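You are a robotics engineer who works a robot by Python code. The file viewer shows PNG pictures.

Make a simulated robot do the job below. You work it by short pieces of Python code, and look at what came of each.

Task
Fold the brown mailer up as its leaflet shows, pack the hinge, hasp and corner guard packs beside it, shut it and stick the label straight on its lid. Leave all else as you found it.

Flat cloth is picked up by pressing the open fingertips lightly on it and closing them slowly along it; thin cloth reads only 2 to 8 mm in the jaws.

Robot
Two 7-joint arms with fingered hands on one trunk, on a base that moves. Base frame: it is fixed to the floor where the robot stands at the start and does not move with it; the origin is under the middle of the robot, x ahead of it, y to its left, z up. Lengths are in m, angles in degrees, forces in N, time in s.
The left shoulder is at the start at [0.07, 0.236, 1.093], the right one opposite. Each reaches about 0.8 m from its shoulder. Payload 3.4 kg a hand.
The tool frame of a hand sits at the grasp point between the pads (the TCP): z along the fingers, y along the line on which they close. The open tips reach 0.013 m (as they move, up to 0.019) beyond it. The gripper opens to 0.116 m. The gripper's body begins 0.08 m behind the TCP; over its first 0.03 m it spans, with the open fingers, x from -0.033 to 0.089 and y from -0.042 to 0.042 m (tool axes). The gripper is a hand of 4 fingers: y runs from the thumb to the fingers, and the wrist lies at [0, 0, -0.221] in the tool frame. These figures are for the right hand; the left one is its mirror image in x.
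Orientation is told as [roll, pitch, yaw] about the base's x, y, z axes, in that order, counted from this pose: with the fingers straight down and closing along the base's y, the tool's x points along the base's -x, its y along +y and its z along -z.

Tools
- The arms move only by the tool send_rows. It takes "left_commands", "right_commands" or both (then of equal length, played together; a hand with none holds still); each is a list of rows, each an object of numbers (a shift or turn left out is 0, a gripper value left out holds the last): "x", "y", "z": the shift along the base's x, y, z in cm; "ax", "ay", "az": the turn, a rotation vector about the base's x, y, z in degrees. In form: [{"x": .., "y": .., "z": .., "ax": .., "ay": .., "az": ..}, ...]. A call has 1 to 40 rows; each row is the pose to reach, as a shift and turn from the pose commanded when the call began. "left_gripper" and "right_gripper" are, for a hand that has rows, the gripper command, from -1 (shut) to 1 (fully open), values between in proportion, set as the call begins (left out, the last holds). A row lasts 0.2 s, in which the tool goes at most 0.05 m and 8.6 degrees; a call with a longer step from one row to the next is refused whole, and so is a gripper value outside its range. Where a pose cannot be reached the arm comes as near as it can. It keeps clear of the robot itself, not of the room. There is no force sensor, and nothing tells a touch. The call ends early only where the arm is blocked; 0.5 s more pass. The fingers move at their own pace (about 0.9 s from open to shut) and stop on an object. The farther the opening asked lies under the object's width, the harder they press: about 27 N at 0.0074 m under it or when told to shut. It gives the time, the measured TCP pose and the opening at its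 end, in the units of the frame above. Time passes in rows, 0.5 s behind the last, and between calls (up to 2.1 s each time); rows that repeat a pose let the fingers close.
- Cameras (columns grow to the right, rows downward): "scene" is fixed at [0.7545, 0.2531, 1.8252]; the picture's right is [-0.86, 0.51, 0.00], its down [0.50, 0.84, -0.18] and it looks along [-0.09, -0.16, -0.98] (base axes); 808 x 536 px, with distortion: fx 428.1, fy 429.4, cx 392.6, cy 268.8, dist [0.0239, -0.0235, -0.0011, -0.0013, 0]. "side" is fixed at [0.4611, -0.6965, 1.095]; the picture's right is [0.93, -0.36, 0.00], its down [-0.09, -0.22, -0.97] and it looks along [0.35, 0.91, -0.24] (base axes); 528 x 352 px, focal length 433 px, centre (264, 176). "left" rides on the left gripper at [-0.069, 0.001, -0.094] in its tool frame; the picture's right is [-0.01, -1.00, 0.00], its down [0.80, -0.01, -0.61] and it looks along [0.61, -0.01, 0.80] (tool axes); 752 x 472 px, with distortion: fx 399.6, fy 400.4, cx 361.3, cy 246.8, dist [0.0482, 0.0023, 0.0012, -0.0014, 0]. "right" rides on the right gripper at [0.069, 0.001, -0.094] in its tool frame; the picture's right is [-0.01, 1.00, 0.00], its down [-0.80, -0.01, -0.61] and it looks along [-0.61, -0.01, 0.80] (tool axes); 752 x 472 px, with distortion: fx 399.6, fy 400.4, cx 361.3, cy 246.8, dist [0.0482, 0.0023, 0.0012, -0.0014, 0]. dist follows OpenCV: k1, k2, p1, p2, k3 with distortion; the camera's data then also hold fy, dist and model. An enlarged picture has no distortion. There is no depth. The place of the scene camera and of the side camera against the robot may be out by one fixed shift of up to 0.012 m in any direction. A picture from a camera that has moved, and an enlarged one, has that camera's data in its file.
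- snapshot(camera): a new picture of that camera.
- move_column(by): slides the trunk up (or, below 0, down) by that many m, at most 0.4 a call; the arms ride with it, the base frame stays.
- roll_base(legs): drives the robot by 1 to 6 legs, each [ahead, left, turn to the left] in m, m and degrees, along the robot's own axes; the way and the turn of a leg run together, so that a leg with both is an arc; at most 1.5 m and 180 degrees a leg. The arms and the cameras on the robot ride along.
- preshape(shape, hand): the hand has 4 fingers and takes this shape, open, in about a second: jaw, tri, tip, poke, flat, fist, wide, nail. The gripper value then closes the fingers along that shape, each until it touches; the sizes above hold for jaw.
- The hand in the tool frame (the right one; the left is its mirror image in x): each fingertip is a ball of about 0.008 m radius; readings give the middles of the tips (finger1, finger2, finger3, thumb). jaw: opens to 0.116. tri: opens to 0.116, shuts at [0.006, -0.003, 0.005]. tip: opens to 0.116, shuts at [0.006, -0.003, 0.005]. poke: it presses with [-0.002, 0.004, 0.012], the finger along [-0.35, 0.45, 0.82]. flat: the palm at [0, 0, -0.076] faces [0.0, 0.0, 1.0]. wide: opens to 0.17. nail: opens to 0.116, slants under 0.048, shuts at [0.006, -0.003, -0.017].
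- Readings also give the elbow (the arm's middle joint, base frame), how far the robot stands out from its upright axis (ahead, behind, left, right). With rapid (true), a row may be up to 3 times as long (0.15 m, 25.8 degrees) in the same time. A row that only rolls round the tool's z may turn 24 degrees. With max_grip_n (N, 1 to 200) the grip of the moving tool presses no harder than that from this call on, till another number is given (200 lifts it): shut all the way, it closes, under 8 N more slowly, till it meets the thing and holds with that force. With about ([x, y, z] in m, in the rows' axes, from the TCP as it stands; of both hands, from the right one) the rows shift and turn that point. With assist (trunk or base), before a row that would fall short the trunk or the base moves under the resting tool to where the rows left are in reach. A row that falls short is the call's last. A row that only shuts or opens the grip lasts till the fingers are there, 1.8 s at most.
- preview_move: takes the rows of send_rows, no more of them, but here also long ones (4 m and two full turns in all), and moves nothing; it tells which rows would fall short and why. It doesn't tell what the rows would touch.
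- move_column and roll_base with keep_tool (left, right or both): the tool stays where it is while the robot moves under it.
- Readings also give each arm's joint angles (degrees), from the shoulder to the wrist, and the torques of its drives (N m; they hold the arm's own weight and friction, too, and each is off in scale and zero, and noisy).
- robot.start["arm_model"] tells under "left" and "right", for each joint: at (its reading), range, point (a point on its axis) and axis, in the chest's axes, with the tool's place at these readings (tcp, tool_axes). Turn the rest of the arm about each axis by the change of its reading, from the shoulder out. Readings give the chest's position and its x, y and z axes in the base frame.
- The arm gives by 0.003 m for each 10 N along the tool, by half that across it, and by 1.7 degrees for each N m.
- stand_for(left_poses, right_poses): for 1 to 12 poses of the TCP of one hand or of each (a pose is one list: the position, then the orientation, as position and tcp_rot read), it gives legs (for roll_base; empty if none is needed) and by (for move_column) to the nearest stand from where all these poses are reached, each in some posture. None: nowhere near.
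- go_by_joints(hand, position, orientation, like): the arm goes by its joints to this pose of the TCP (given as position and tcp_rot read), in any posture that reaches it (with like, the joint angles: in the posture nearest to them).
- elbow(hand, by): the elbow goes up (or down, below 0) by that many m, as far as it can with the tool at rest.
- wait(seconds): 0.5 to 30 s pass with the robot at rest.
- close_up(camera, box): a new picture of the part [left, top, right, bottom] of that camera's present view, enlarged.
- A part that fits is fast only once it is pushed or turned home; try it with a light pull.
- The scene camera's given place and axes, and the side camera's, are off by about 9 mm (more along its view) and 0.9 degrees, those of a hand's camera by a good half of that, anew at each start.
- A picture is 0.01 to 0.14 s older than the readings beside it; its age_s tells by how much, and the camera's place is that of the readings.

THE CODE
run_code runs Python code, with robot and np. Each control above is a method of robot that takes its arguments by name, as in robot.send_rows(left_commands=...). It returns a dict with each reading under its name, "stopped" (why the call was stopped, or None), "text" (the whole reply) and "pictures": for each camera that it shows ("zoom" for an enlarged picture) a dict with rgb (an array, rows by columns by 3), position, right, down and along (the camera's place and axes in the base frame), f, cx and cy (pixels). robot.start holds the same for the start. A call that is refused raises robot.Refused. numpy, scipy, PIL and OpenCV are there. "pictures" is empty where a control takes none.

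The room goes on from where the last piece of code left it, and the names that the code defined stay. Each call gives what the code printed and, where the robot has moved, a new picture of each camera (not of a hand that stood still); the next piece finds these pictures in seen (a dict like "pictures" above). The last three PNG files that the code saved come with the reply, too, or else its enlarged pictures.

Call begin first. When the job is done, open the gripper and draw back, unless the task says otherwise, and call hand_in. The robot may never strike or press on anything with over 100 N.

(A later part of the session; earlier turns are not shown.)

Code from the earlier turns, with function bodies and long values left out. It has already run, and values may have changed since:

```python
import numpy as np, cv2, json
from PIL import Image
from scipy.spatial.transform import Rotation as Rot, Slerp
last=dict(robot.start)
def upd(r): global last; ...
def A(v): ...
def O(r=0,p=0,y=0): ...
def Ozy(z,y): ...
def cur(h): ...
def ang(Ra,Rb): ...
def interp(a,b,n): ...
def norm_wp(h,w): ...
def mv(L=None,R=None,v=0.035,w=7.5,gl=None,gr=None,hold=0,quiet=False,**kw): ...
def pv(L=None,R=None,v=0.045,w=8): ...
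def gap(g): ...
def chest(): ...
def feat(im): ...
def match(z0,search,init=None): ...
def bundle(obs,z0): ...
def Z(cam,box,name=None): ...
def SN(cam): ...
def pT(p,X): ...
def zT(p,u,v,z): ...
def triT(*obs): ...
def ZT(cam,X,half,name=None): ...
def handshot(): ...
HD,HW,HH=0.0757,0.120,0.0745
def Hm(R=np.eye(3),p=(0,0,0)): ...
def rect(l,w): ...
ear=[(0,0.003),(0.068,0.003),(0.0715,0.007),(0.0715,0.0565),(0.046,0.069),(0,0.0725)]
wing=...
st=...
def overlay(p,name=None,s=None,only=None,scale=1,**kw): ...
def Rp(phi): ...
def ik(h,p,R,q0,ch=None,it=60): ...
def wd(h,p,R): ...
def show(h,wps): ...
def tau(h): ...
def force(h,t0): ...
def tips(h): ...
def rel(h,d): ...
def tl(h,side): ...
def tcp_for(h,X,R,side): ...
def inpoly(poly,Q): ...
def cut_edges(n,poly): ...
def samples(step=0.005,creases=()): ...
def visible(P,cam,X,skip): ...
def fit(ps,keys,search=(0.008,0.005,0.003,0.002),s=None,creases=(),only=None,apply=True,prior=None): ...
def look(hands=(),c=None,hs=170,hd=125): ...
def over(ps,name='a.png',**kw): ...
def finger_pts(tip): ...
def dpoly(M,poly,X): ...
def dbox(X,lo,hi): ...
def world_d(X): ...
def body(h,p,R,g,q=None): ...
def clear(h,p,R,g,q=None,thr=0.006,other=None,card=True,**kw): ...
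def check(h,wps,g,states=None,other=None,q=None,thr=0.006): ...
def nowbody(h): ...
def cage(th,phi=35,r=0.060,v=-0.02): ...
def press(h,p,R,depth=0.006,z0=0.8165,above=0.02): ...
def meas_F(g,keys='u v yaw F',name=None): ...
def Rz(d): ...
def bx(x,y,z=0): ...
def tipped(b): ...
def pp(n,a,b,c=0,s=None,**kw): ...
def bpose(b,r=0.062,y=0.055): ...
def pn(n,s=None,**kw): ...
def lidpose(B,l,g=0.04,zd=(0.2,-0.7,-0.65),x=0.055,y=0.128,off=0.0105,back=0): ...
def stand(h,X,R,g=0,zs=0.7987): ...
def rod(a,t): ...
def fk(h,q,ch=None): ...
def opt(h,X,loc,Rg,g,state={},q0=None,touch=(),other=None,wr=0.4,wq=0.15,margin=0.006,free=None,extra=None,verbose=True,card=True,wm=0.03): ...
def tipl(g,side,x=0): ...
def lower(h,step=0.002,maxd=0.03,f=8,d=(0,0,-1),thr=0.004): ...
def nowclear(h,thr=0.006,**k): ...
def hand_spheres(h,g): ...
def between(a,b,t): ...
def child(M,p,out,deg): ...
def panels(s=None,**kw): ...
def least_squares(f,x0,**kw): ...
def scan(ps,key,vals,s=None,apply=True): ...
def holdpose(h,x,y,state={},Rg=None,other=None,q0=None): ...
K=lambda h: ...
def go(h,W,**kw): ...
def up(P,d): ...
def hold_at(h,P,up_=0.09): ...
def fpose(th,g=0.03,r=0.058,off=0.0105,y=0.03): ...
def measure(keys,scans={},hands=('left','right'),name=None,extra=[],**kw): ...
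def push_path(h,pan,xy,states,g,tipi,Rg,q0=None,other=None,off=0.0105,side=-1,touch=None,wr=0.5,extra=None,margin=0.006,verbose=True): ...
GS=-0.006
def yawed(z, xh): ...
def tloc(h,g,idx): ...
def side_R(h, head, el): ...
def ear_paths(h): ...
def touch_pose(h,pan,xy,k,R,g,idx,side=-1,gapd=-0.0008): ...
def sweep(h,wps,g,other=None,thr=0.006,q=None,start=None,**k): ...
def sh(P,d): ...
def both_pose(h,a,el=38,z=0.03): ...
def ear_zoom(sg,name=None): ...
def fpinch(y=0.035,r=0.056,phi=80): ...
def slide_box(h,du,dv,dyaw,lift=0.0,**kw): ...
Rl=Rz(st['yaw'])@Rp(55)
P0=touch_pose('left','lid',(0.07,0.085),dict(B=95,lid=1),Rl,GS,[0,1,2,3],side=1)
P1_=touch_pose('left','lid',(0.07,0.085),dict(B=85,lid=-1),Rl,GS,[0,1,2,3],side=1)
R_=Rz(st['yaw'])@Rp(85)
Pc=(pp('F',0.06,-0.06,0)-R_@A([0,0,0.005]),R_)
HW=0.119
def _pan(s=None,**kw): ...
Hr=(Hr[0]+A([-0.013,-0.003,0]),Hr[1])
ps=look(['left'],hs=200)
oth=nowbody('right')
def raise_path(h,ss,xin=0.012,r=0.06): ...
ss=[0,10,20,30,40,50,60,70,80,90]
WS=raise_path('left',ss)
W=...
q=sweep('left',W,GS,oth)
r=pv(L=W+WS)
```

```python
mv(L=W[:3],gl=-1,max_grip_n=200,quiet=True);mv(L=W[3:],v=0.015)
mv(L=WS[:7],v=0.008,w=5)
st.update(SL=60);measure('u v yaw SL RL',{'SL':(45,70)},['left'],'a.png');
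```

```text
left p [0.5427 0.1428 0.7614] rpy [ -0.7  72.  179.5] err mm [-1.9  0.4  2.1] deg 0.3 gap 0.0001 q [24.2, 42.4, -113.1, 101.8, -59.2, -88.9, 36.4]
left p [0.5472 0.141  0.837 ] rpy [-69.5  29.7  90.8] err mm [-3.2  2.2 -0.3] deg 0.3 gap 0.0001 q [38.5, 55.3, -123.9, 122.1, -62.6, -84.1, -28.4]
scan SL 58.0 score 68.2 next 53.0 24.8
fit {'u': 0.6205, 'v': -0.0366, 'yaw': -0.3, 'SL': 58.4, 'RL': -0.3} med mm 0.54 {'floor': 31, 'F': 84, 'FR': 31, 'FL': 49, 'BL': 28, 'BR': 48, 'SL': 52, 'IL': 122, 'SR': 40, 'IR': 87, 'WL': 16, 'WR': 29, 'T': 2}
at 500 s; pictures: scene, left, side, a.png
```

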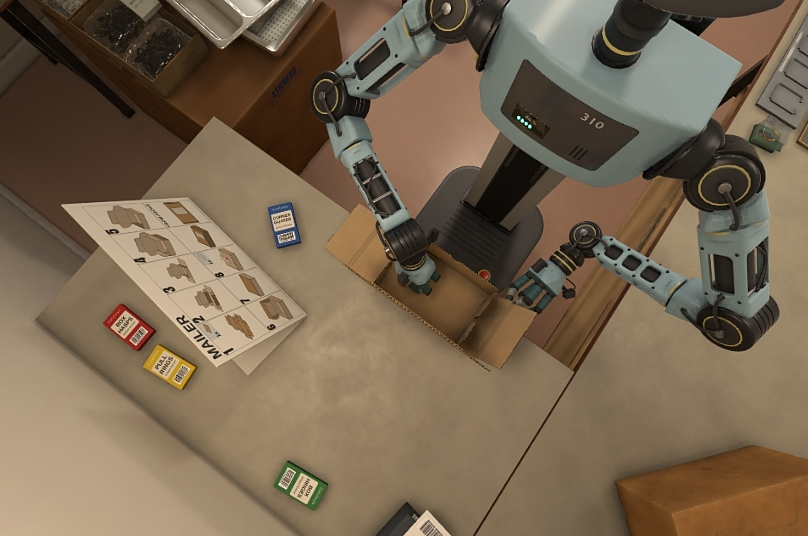

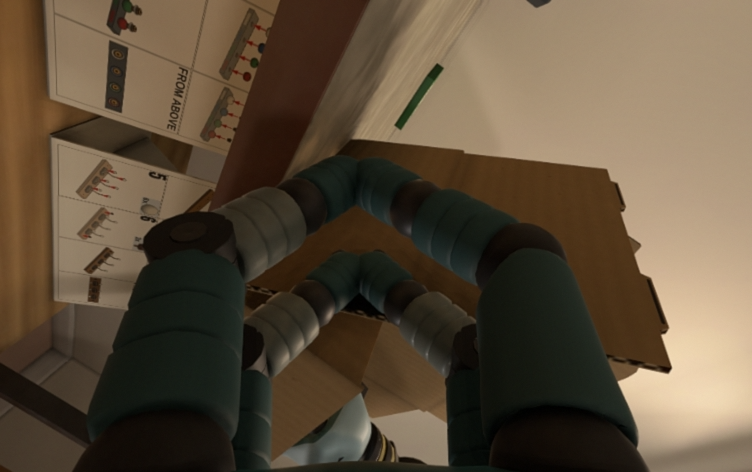

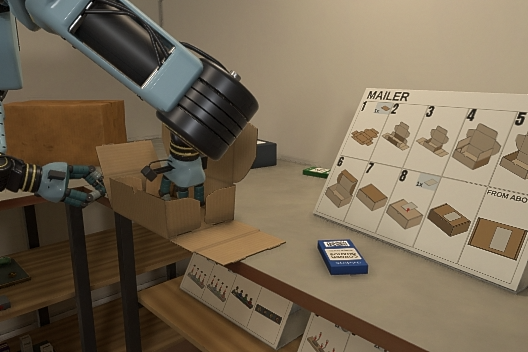

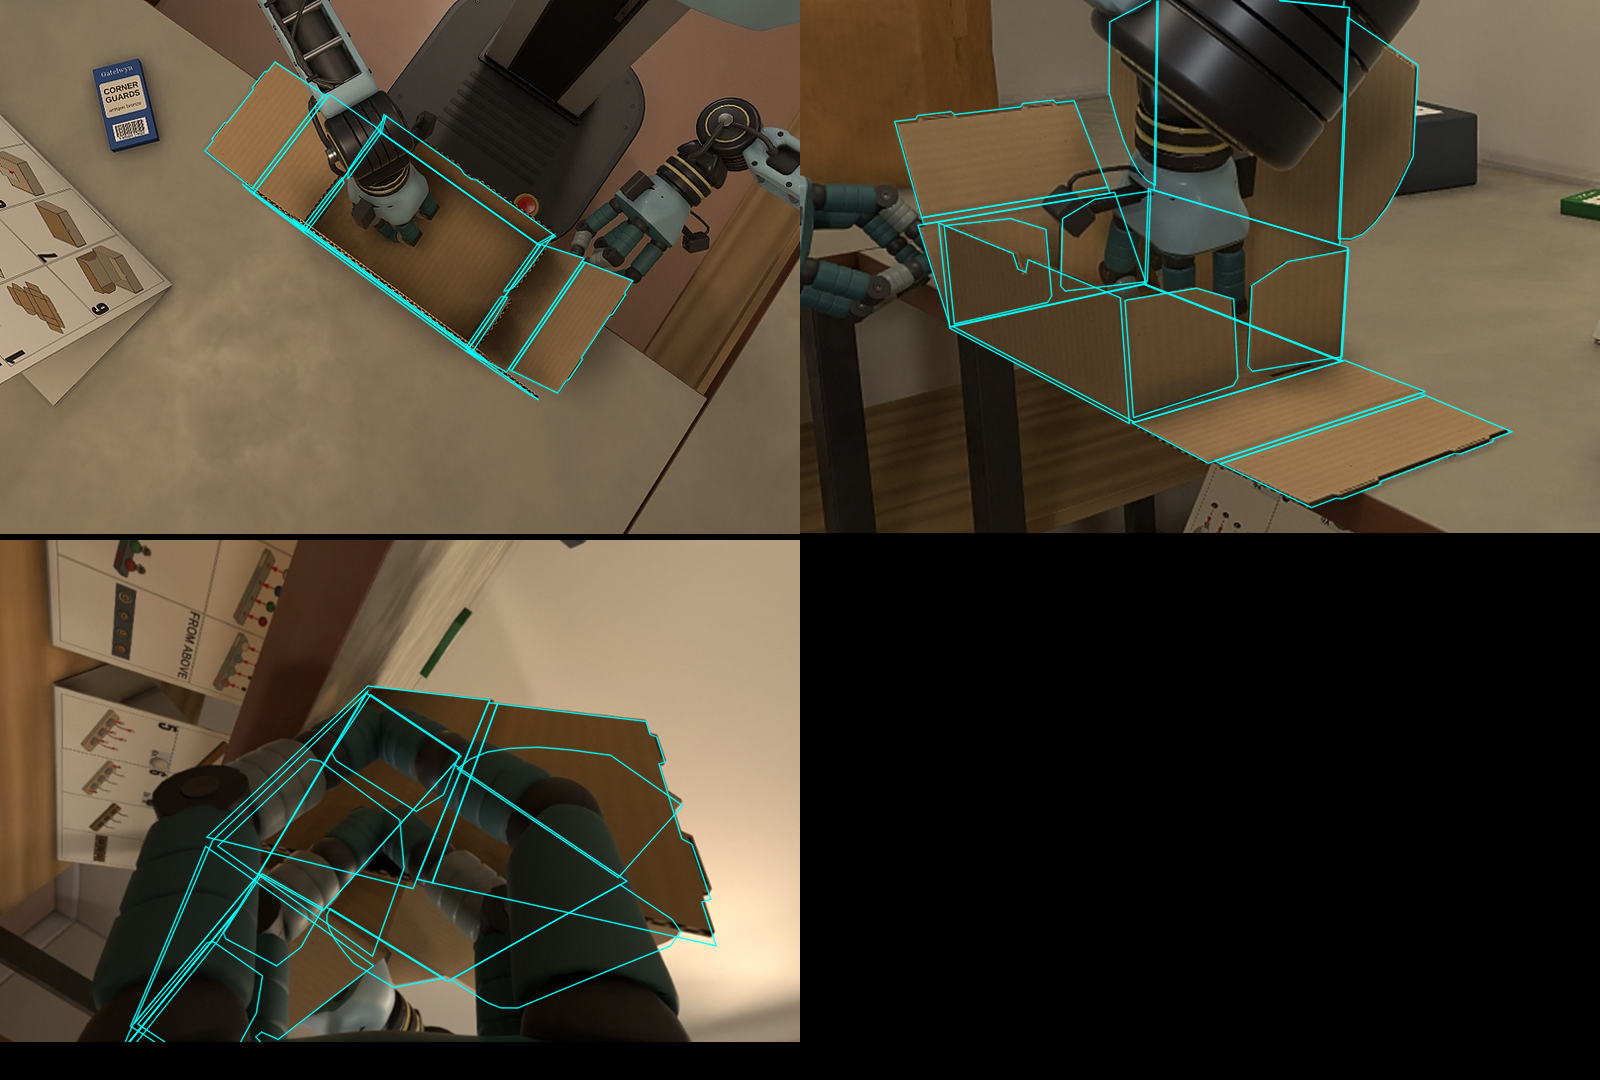

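```python
t0=tau('left')
mv(L=WS[7:],v=0.006,w=5,hold=2);print(force('left',t0).round(1))
upd(robot.wait(seconds=15))
st.update(SL=88);measure('u v yaw SL RL F B',{'SL':(80,95)},['left'],'b.png')
p,im=ear_zoom(1);Image.fromarray(np.hstack([im,cv2.resize(p['rgb'],(1200,800))])).save('a.png')
```

```text
left p [0.552  0.1133 0.8601] rpy [-72.5   4.1  76.7] err mm [-3.   1.1  1.5] deg 0.3 gap 0.0001 q [41.5, 55.6, -124.2, 126.6, -62.1, -80.6, -60.0]
[1.4 1.5 0.4]
scan SL 90.0 score 50.0 next 81.0 15.7
fit {'u': 0.6205, 'v': -0.0365, 'yaw': -0.3, 'SL': 90.4, 'RL': -1.7, 'F': 89.1, 'B': 84.3} med mm 0.53 {'floor': 31, 'F': 73, 'FR': 34, 'FL': 57, 'BL': 41, 'BR': 45, 'SL': 44, 'IL': 91, 'SR': 39, 'IR': 89, 'WL': 19, 'WR': 29, 'T': 1}
at 516 s; pictures: scene, left, side, b.png, a.png
```

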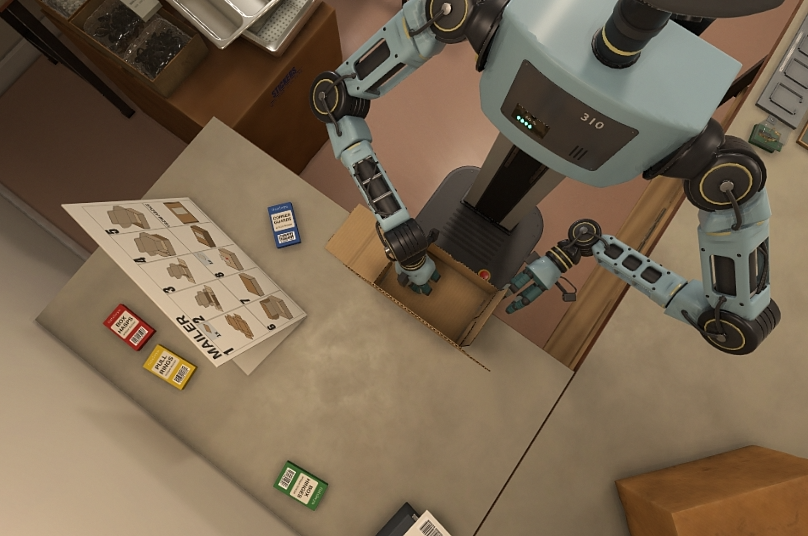

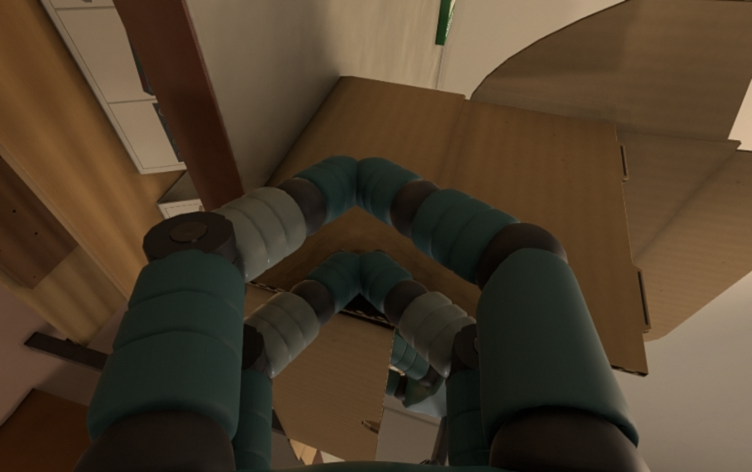

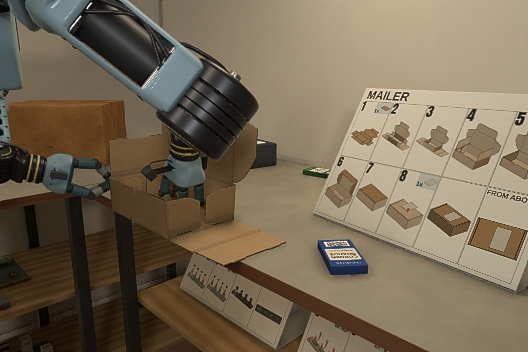

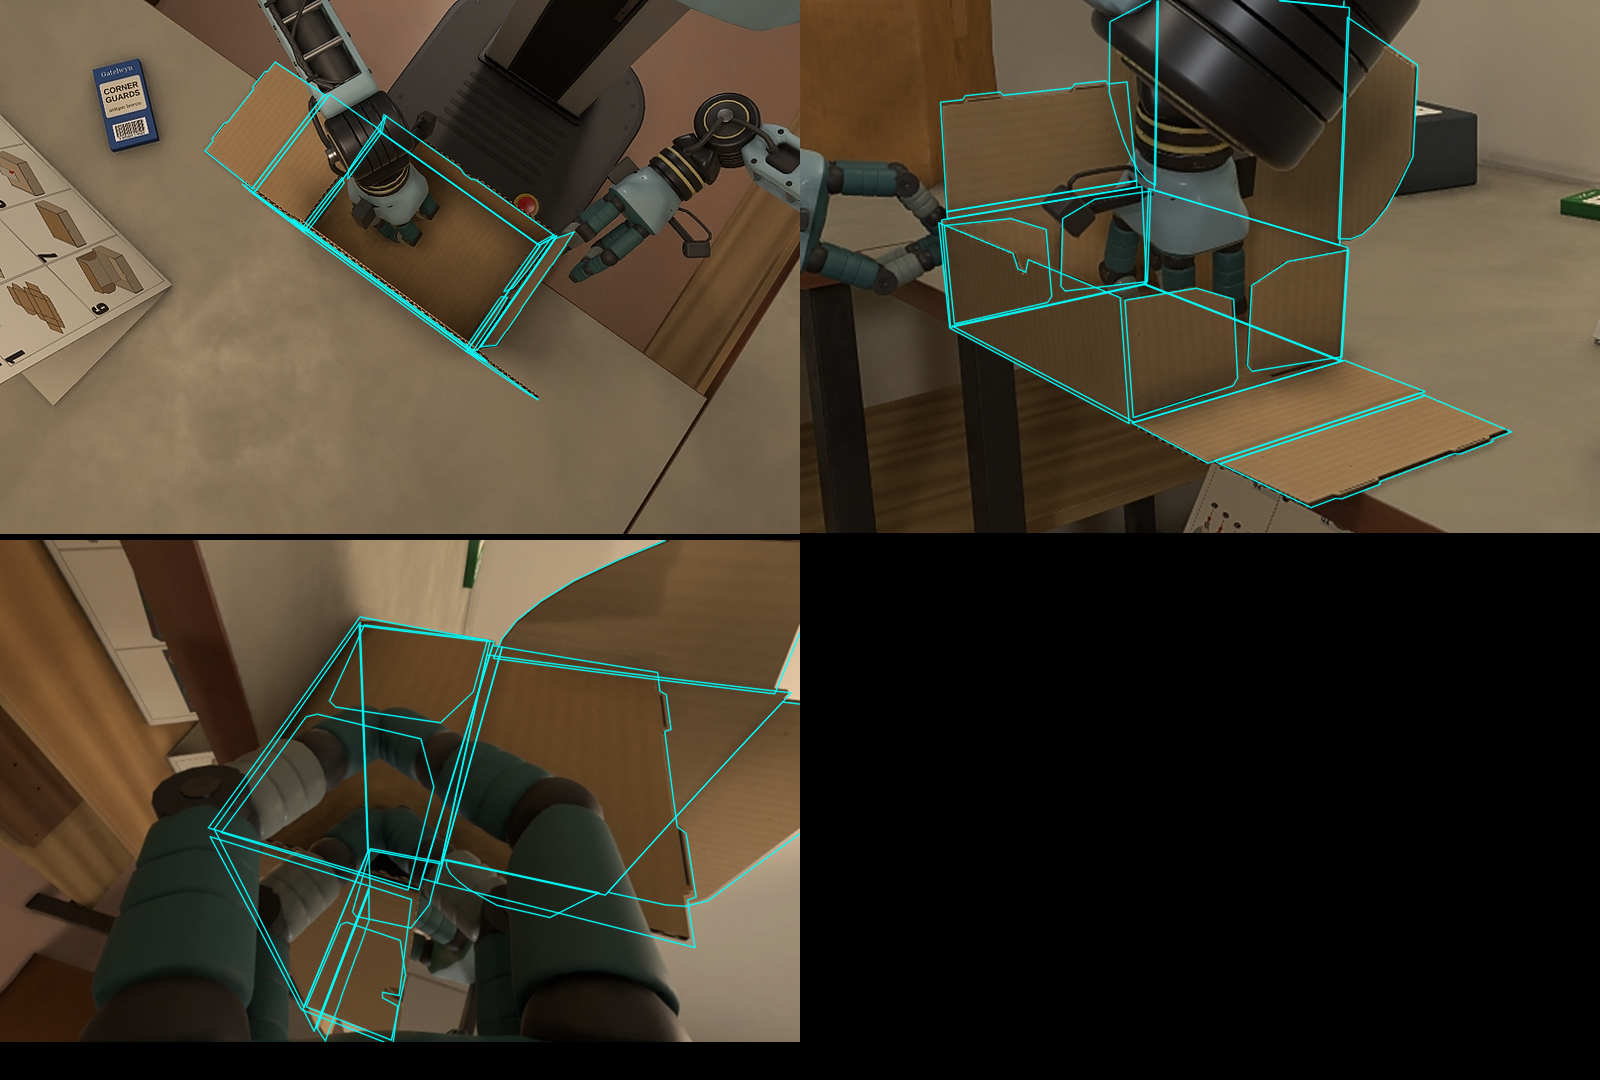

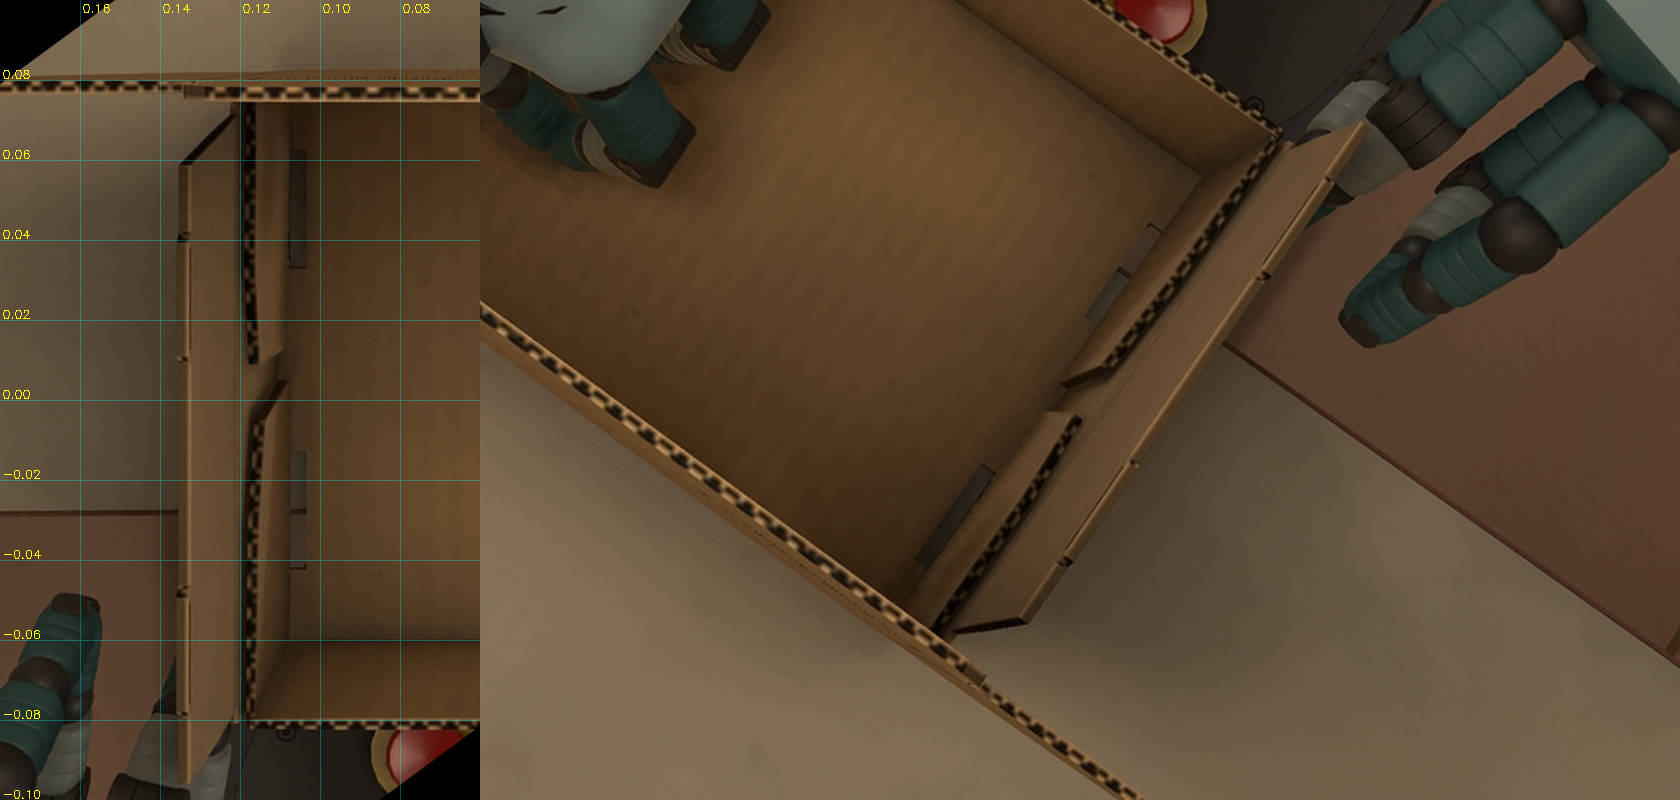

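```python
W=[WS[8],WS[7],WS[6],sh(WS[6],(-0.035,0.01,0)),((0.50,0.16,0.79),Rz(0)@Rp(50)),((0.495,0.16,0.80),O(0,0,150)),((0.51,0.15,0.92),O(0,0,180))]
sweep('left',W[3:],GS,oth,SL=66,start=WS[6]);r=pv(L=W);assert 'every row' in r['text']
mv(L=W[:4],v=0.012,quiet=True);mv(L=W[4:],quiet=True)
st['RL']=0;measure('u v yaw SL',{'SL':(55,80)},['left'],'a.png')
def unhold(h,park):
    sg=1 if h=='left' else -1
    W=[rel(h,(0.003,0,0.03)),rel(h,(-0.005,0,0.10)),rel(h,(-0.03,0,0.125))]+park
    sweep(h,W,GS,nowbody('left' if h=='right' else 'right'),thr=0.004);return W
Wr=unhold('right',[((0.53,-0.18,0.95),O(0,0,0)),((0.51,-0.22,0.92),O(0,0,0))]);pv(R=Wr)
Hl,qHl=holdpose('left',0.005,0.03,dict(SR=90,RR=90),Rg=Ozy((0.1,-0.15,-0.97),(0,-1,0.15)))
Wl=[((0.53,0.05,0.96),Hl[1]),up(Hl,0.13),up(Hl,0.008)];sweep('left',Wl,GS,thr=0.006);pv(L=Wl);
```

```text
sweep left [(0.0, 'bump-IL wp3')] q [ 55.  65. -78. 142.  66. -89. -14.]
every row is in reach
left fingertips at the last pose, as now bent (base frame): [[0.394, 0.324, 0.917], [0.428, 0.34, 0.916], [0.425, 0.348, 0.916], [0.39, 0.333, 0.918]]
scan SL 66.0 score 45.7 next 61.0 19.7
fit {'u': 0.6204, 'v': -0.0365, 'yaw': -0.3, 'SL': 66.4} med mm 0.60 {'floor': 31, 'F': 78, 'FR': 34, 'FL': 51, 'BL': 35, 'BR': 45, 'SL': 34, 'IL': 87, 'SR': 39, 'IR': 88, 'WL': 15, 'WR': 29}
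sweep right [] q [ 44.  65. -66. 143.  64. -93. -16.]
every row is in reach
right fingertips at the last pose, as now bent (base frame): [[0.534, -0.004, 0.914], [0.569, 0.01, 0.916], [0.574, 0.0, 0.916], [0.538, -0.013, 0.917]]
l [ 0.625 -0.005  0.818] z [ 0.04 -0.24 -0.97] y [ 0.16 -0.96  0.25] [ 55  32 -86 101  60 -68 -10] c0 miss 3 ['nail3-table:3', 'nail3-floor:-1']
sweep left [] q [ 51.  31. -81. 103.  58. -71. -11.]
every row is in reach
left fingertips at the last pose, as now bent (base frame): [[0.564, 0.223, 0.825], [0.595, 0.244, 0.824], [0.59, 0.252, 0.822], [0.558, 0.232, 0.824]]
at 524 s; pictures: scene, left, side, a.png
```

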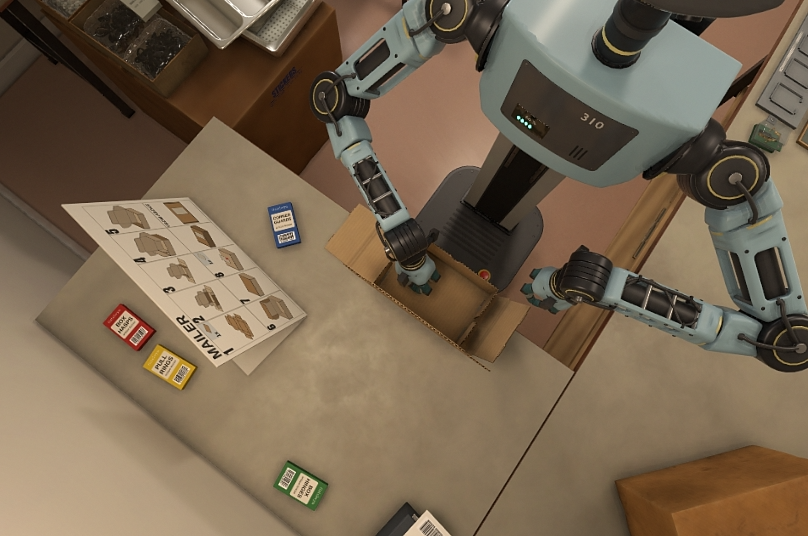

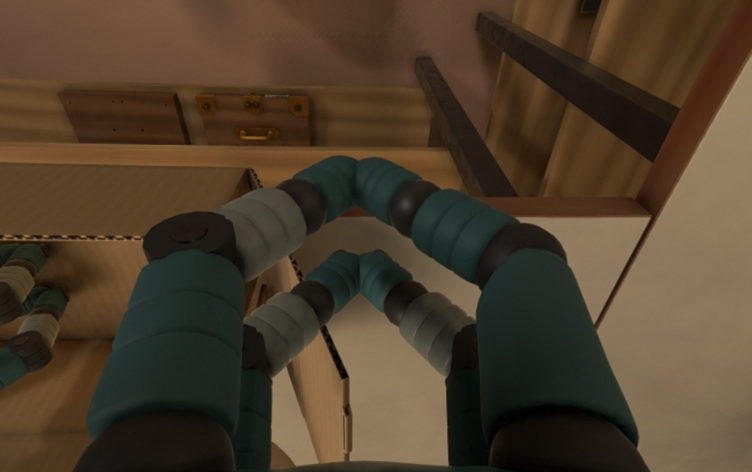

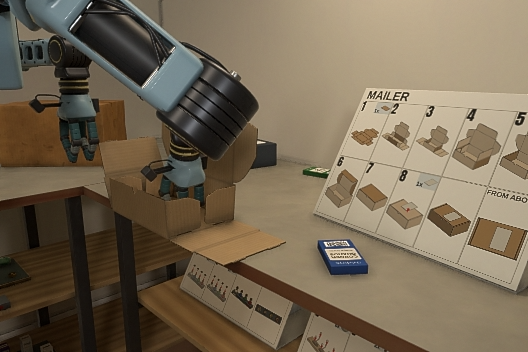

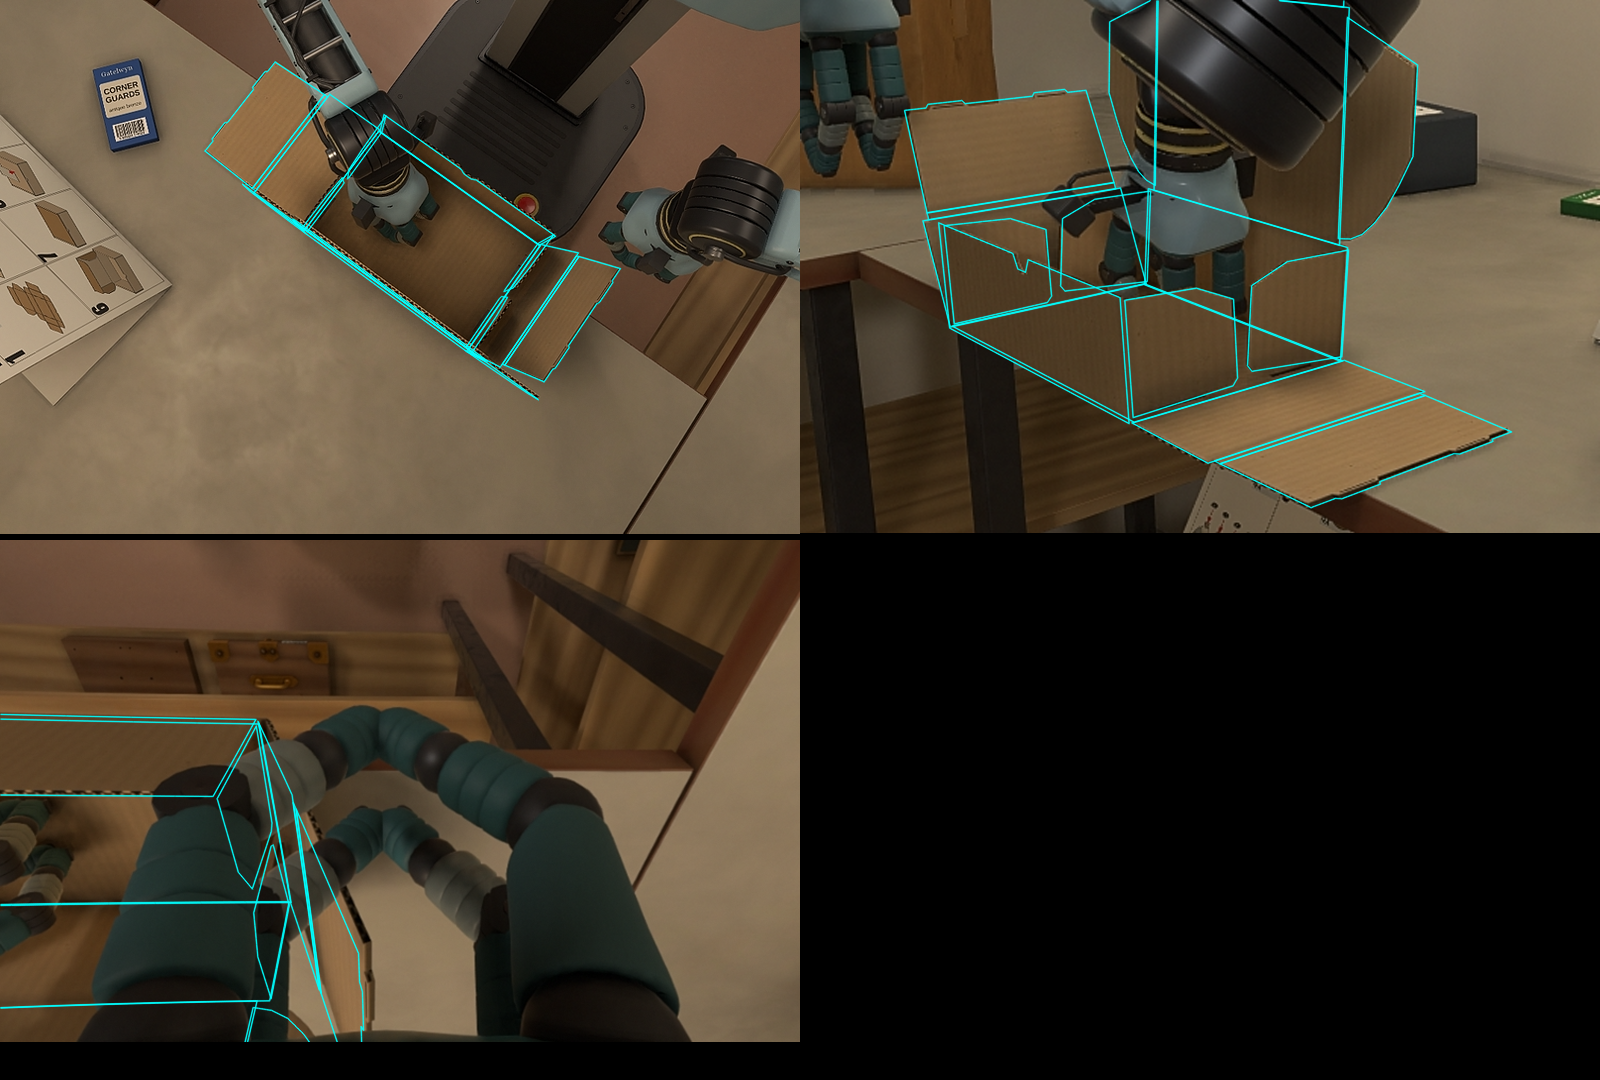

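```python
import io,contextlib
def oth_of(h): return nowbody('left' if h=='right' else 'right')
def sweep(h,wps,g,other=None,thr=0.006,q=None,start=None,ret=False,**k):
    q=A(last[h+'_joint angles'] if q is None else q);prev=start or cur(h);worst={}
    for i,w in enumerate(norm_wp(h,wps)):
        n=max(2,int(np.linalg.norm(w[0]-prev[0])/0.01),int(ang(w[1],prev[1])/7))
        for a in interp(prev,w,n):
            q,e=ik(h,a[0],a[1],q)
            for s in clear(h,a[0],a[1],g,q,thr,other,**k):
                nm,d=s.split(':');ob=nm.split('-')[1]
                if ob not in worst or float(d)<worst[ob][0]: worst[ob]=(float(d),'%s wp%d'%(nm,i))
        prev=w
    if worst: print('sweep',h,list(worst.values()))
    return worst if ret else q
def reach(h,W):
    with contextlib.redirect_stdout(io.StringIO()): r=pv(**{K(h):W})
    if 'every row' not in r['text']: print(r['text']);return False
    return True
def safe(h,W,g=GS,ok=(),mind=2,k={},**kw):
    if isinstance(W,tuple): W=[W]
    w=sweep(h,W,g,oth_of(h),ret=True,**k)
    bad={o:v for o,v in w.items() if o not in ok and v[0]<(15 if o in('carton','leaflet','other','disp','wall') else mind)}
    assert not bad,bad
    assert reach(h,W)
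    kw.setdefault('quiet',True);return go(h,W,**kw)
Wr=Wr[:3]+[((0.54,-0.18,0.94),O(0,0,0)),((0.52,-0.22,0.88),O(0,0,0))]
safe('right',Wr,ok=['floor','table'],v=0.025)
safe('left',Wl,v=0.025,hold=1);lower('left',0.003,thr=0.0045)
measure('u v yaw',{},[],'b.png')
WS=raise_path('right',ss)
W=[((0.50,-0.225,0.78),O(0,0,0)),((0.505,-0.22,0.745),O(0,-40,0)),sh(WS[0],(-0.03,0,-0.012)),sh(WS[0],(0,0,-0.008))]
q=sweep('right',W,GS,oth_of('right'));check('right',WS,GS,[dict(SR=a) for a in ss],other=oth_of('right'),q=q);print(reach('right',W+WS))
```

```text
sweep right [(5.0, 'nail3-table wp0'), (2.0, 'nail3-floor wp0')]
lowered 7 at [ 0.6241 -0.0029  0.8146] lag 6.4 F [-2.5  6.8 23.6]
fit {'u': 0.6202, 'v': -0.0369, 'yaw': -0.4} med mm 0.67 {'floor': 30, 'F': 54, 'FR': 48, 'FL': 21, 'BL': 26, 'BR': 66, 'SL': 20, 'IL': 42, 'SR': 54, 'IR': 92, 'WR': 37, 'T': 1}
0 [ 0.543 -0.215  0.767] d 0.402 [  8  48 -93 104 -68 -78  32]  ['mid1-SR:-1', 'mid2-RR:0', 'mid2-IR:2']
1 [ 0.543 -0.221  0.779] d 0.389 [ 10  51 -94 107 -69 -78  21]  ['mid2-SR:-1', 'mid2-RR:-1', 'mid2-IR:0']
2 [ 0.544 -0.224  0.791] d 0.377 [ 11  54 -95 111 -69 -77  11]  ['mid2-SR:-1', 'mid2-RR:-1', 'mid2-IR:-1']
3 [ 0.545 -0.225  0.803] d 0.364 [ 12  57 -96 114 -69 -76   0]  ['mid2-SR:-1', 'mid2-RR:-1', 'mid2-IR:-1']
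4 [ 0.546 -0.223  0.815] d 0.352 [ 14  59 -97 117 -69 -74 -11]  ['mid2-SR:-1', 'mid2-RR:-1', 'mid2-IR:-1']
5 [ 0.547 -0.218  0.827] d 0.341 [ 15  61 -98 120 -69 -73 -21]  ['mid2-SR:-1', 'mid2-RR:-1', 'mid2-IR:-1']
6 [ 0.549 -0.212  0.837] d 0.331 [ 17  62 -99 122 -69 -72 -31]  ['mid1-SR:-1', 'mid2-RR:-1', 'mid2-IR:-1']
7 [ 0.551 -0.204  0.846] d 0.324 [  18   62 -100  124  -69  -71  -42]  ['mid1-SR:-1', 'mid2-RR:-0', 'mid2-IR:0']
8 [ 0.552 -0.195  0.853] d 0.318 [  20   63 -100  125  -68  -70  -52]  ['tip2-SR:-1', 'mid2-RR:1', 'mid2-IR:1']
9 [ 0.554 -0.185  0.859] d 0.314 [  21   62 -101  126  -68  -69  -63]  ['mid1-F:3', 'tip1-FR:3', 'tip2-SR:-1', 'mid2-RR:1', 'mid2-IR:2']
True
at 536 s; pictures: scene, right, left, side, b.png
```

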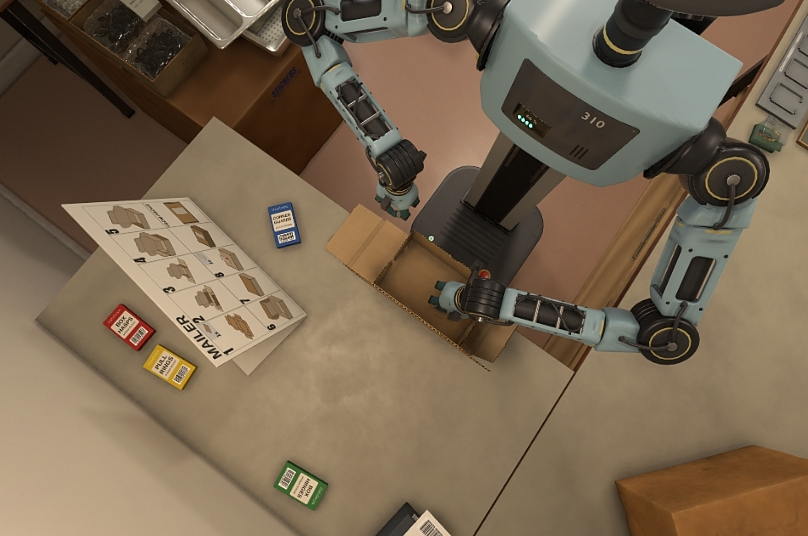

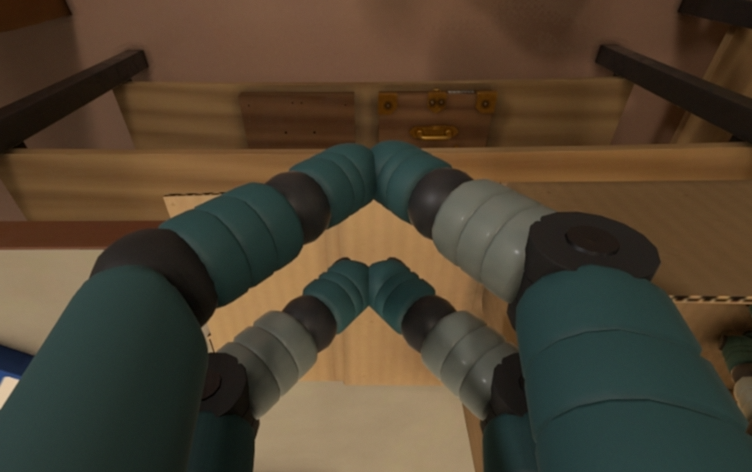

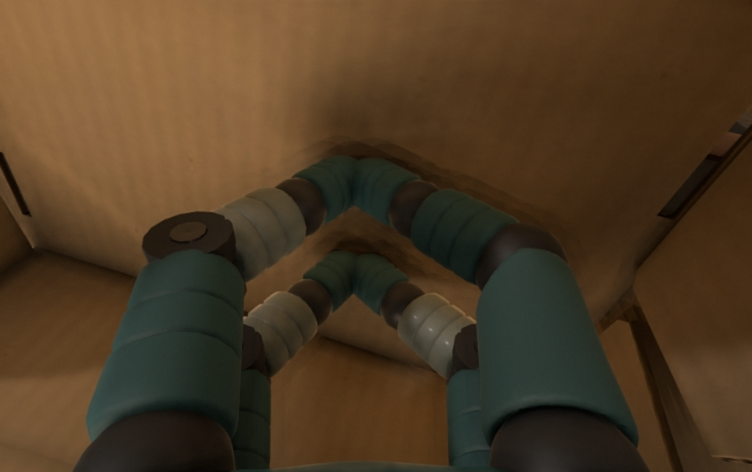

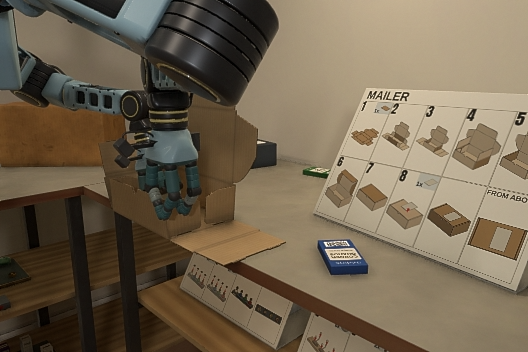

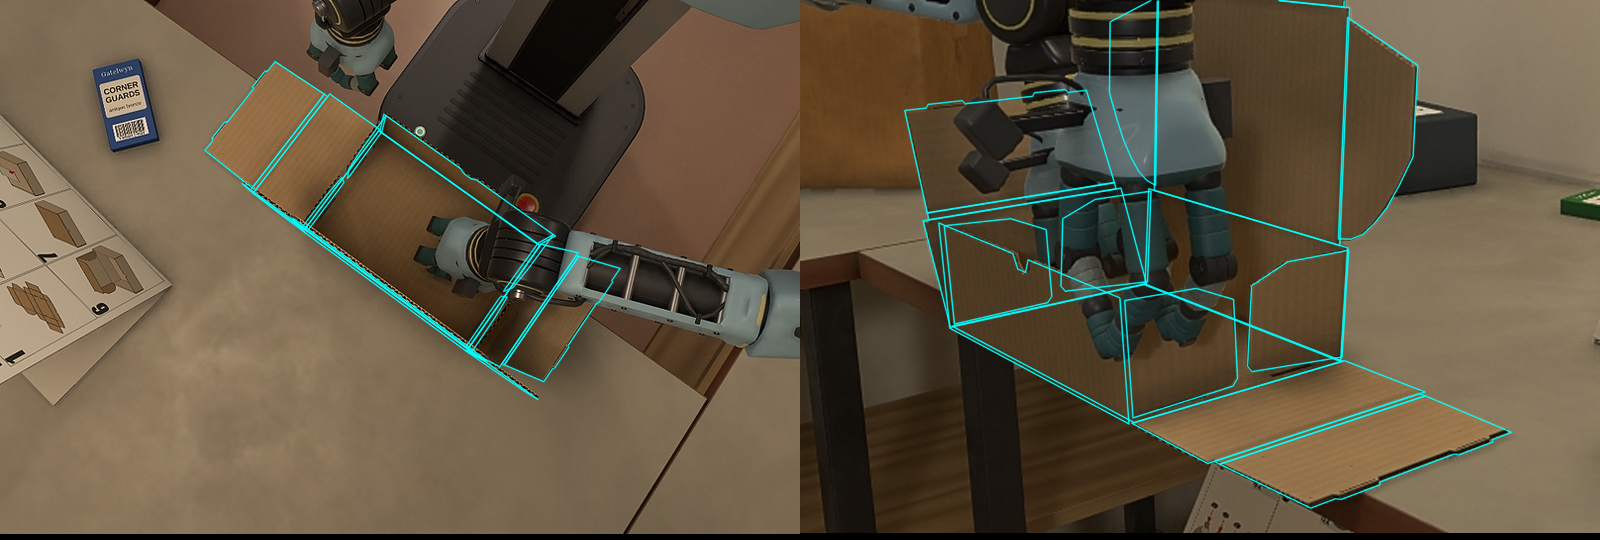

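```python
safe('right',W[:2]);safe('right',W[2:],v=0.015)
mv(R=WS[:7],v=0.008,w=5,quiet=True);mv(R=WS[7:],v=0.006,w=5,hold=2)
upd(robot.wait(seconds=15))
st.update(SR=89);measure('u v yaw SR F B',{'SR':(80,95)},['right'],'b.png')
p,im=ear_zoom(-1);Image.fromarray(np.hstack([im,cv2.resize(p['rgb'],(1200,800))])).save('c.png')
mv(R=[WS[8],WS[7],WS[6],sh(WS[6],(-0.035,-0.01,0))],v=0.012,quiet=True)
measure('u v yaw SR',{'SR':(55,80)},['right'],'a.png');
```

```text
right p [ 0.5531 -0.1861  0.8584] rpy [-72.6  -4.5 103.2] err mm [-0.7 -0.8 -0.2] deg 0.3 gap 0.0 q [20.4, 62.8, -101.2, 126.3, -68.9, -69.2, -61.9]
scan SR 89.0 score 51.0 next 94.0 23.8
fit {'u': 0.6202, 'v': -0.0372, 'yaw': -0.4, 'SR': 89.2, 'F': 89.5, 'B': 84.4} med mm 0.48 {'floor': 18, 'F': 40, 'FR': 32, 'FL': 9, 'BL': 20, 'BR': 33, 'SL': 5, 'IL': 30, 'SR': 42, 'IR': 103, 'WR': 47, 'T': 2}
scan SR 67.0 score 50.4 next 72.0 18.7
fit {'u': 0.6199, 'v': -0.0372, 'yaw': -0.3, 'SR': 66.8} med mm 0.62 {'floor': 18, 'F': 64, 'FR': 36, 'FL': 8, 'BL': 26, 'BR': 28, 'SL': 6, 'IL': 44, 'SR': 58, 'IR': 127, 'WL': 1, 'WR': 42, 'T': 1}
at 565 s; pictures: scene, right, side, b.png, c.png, a.png
```

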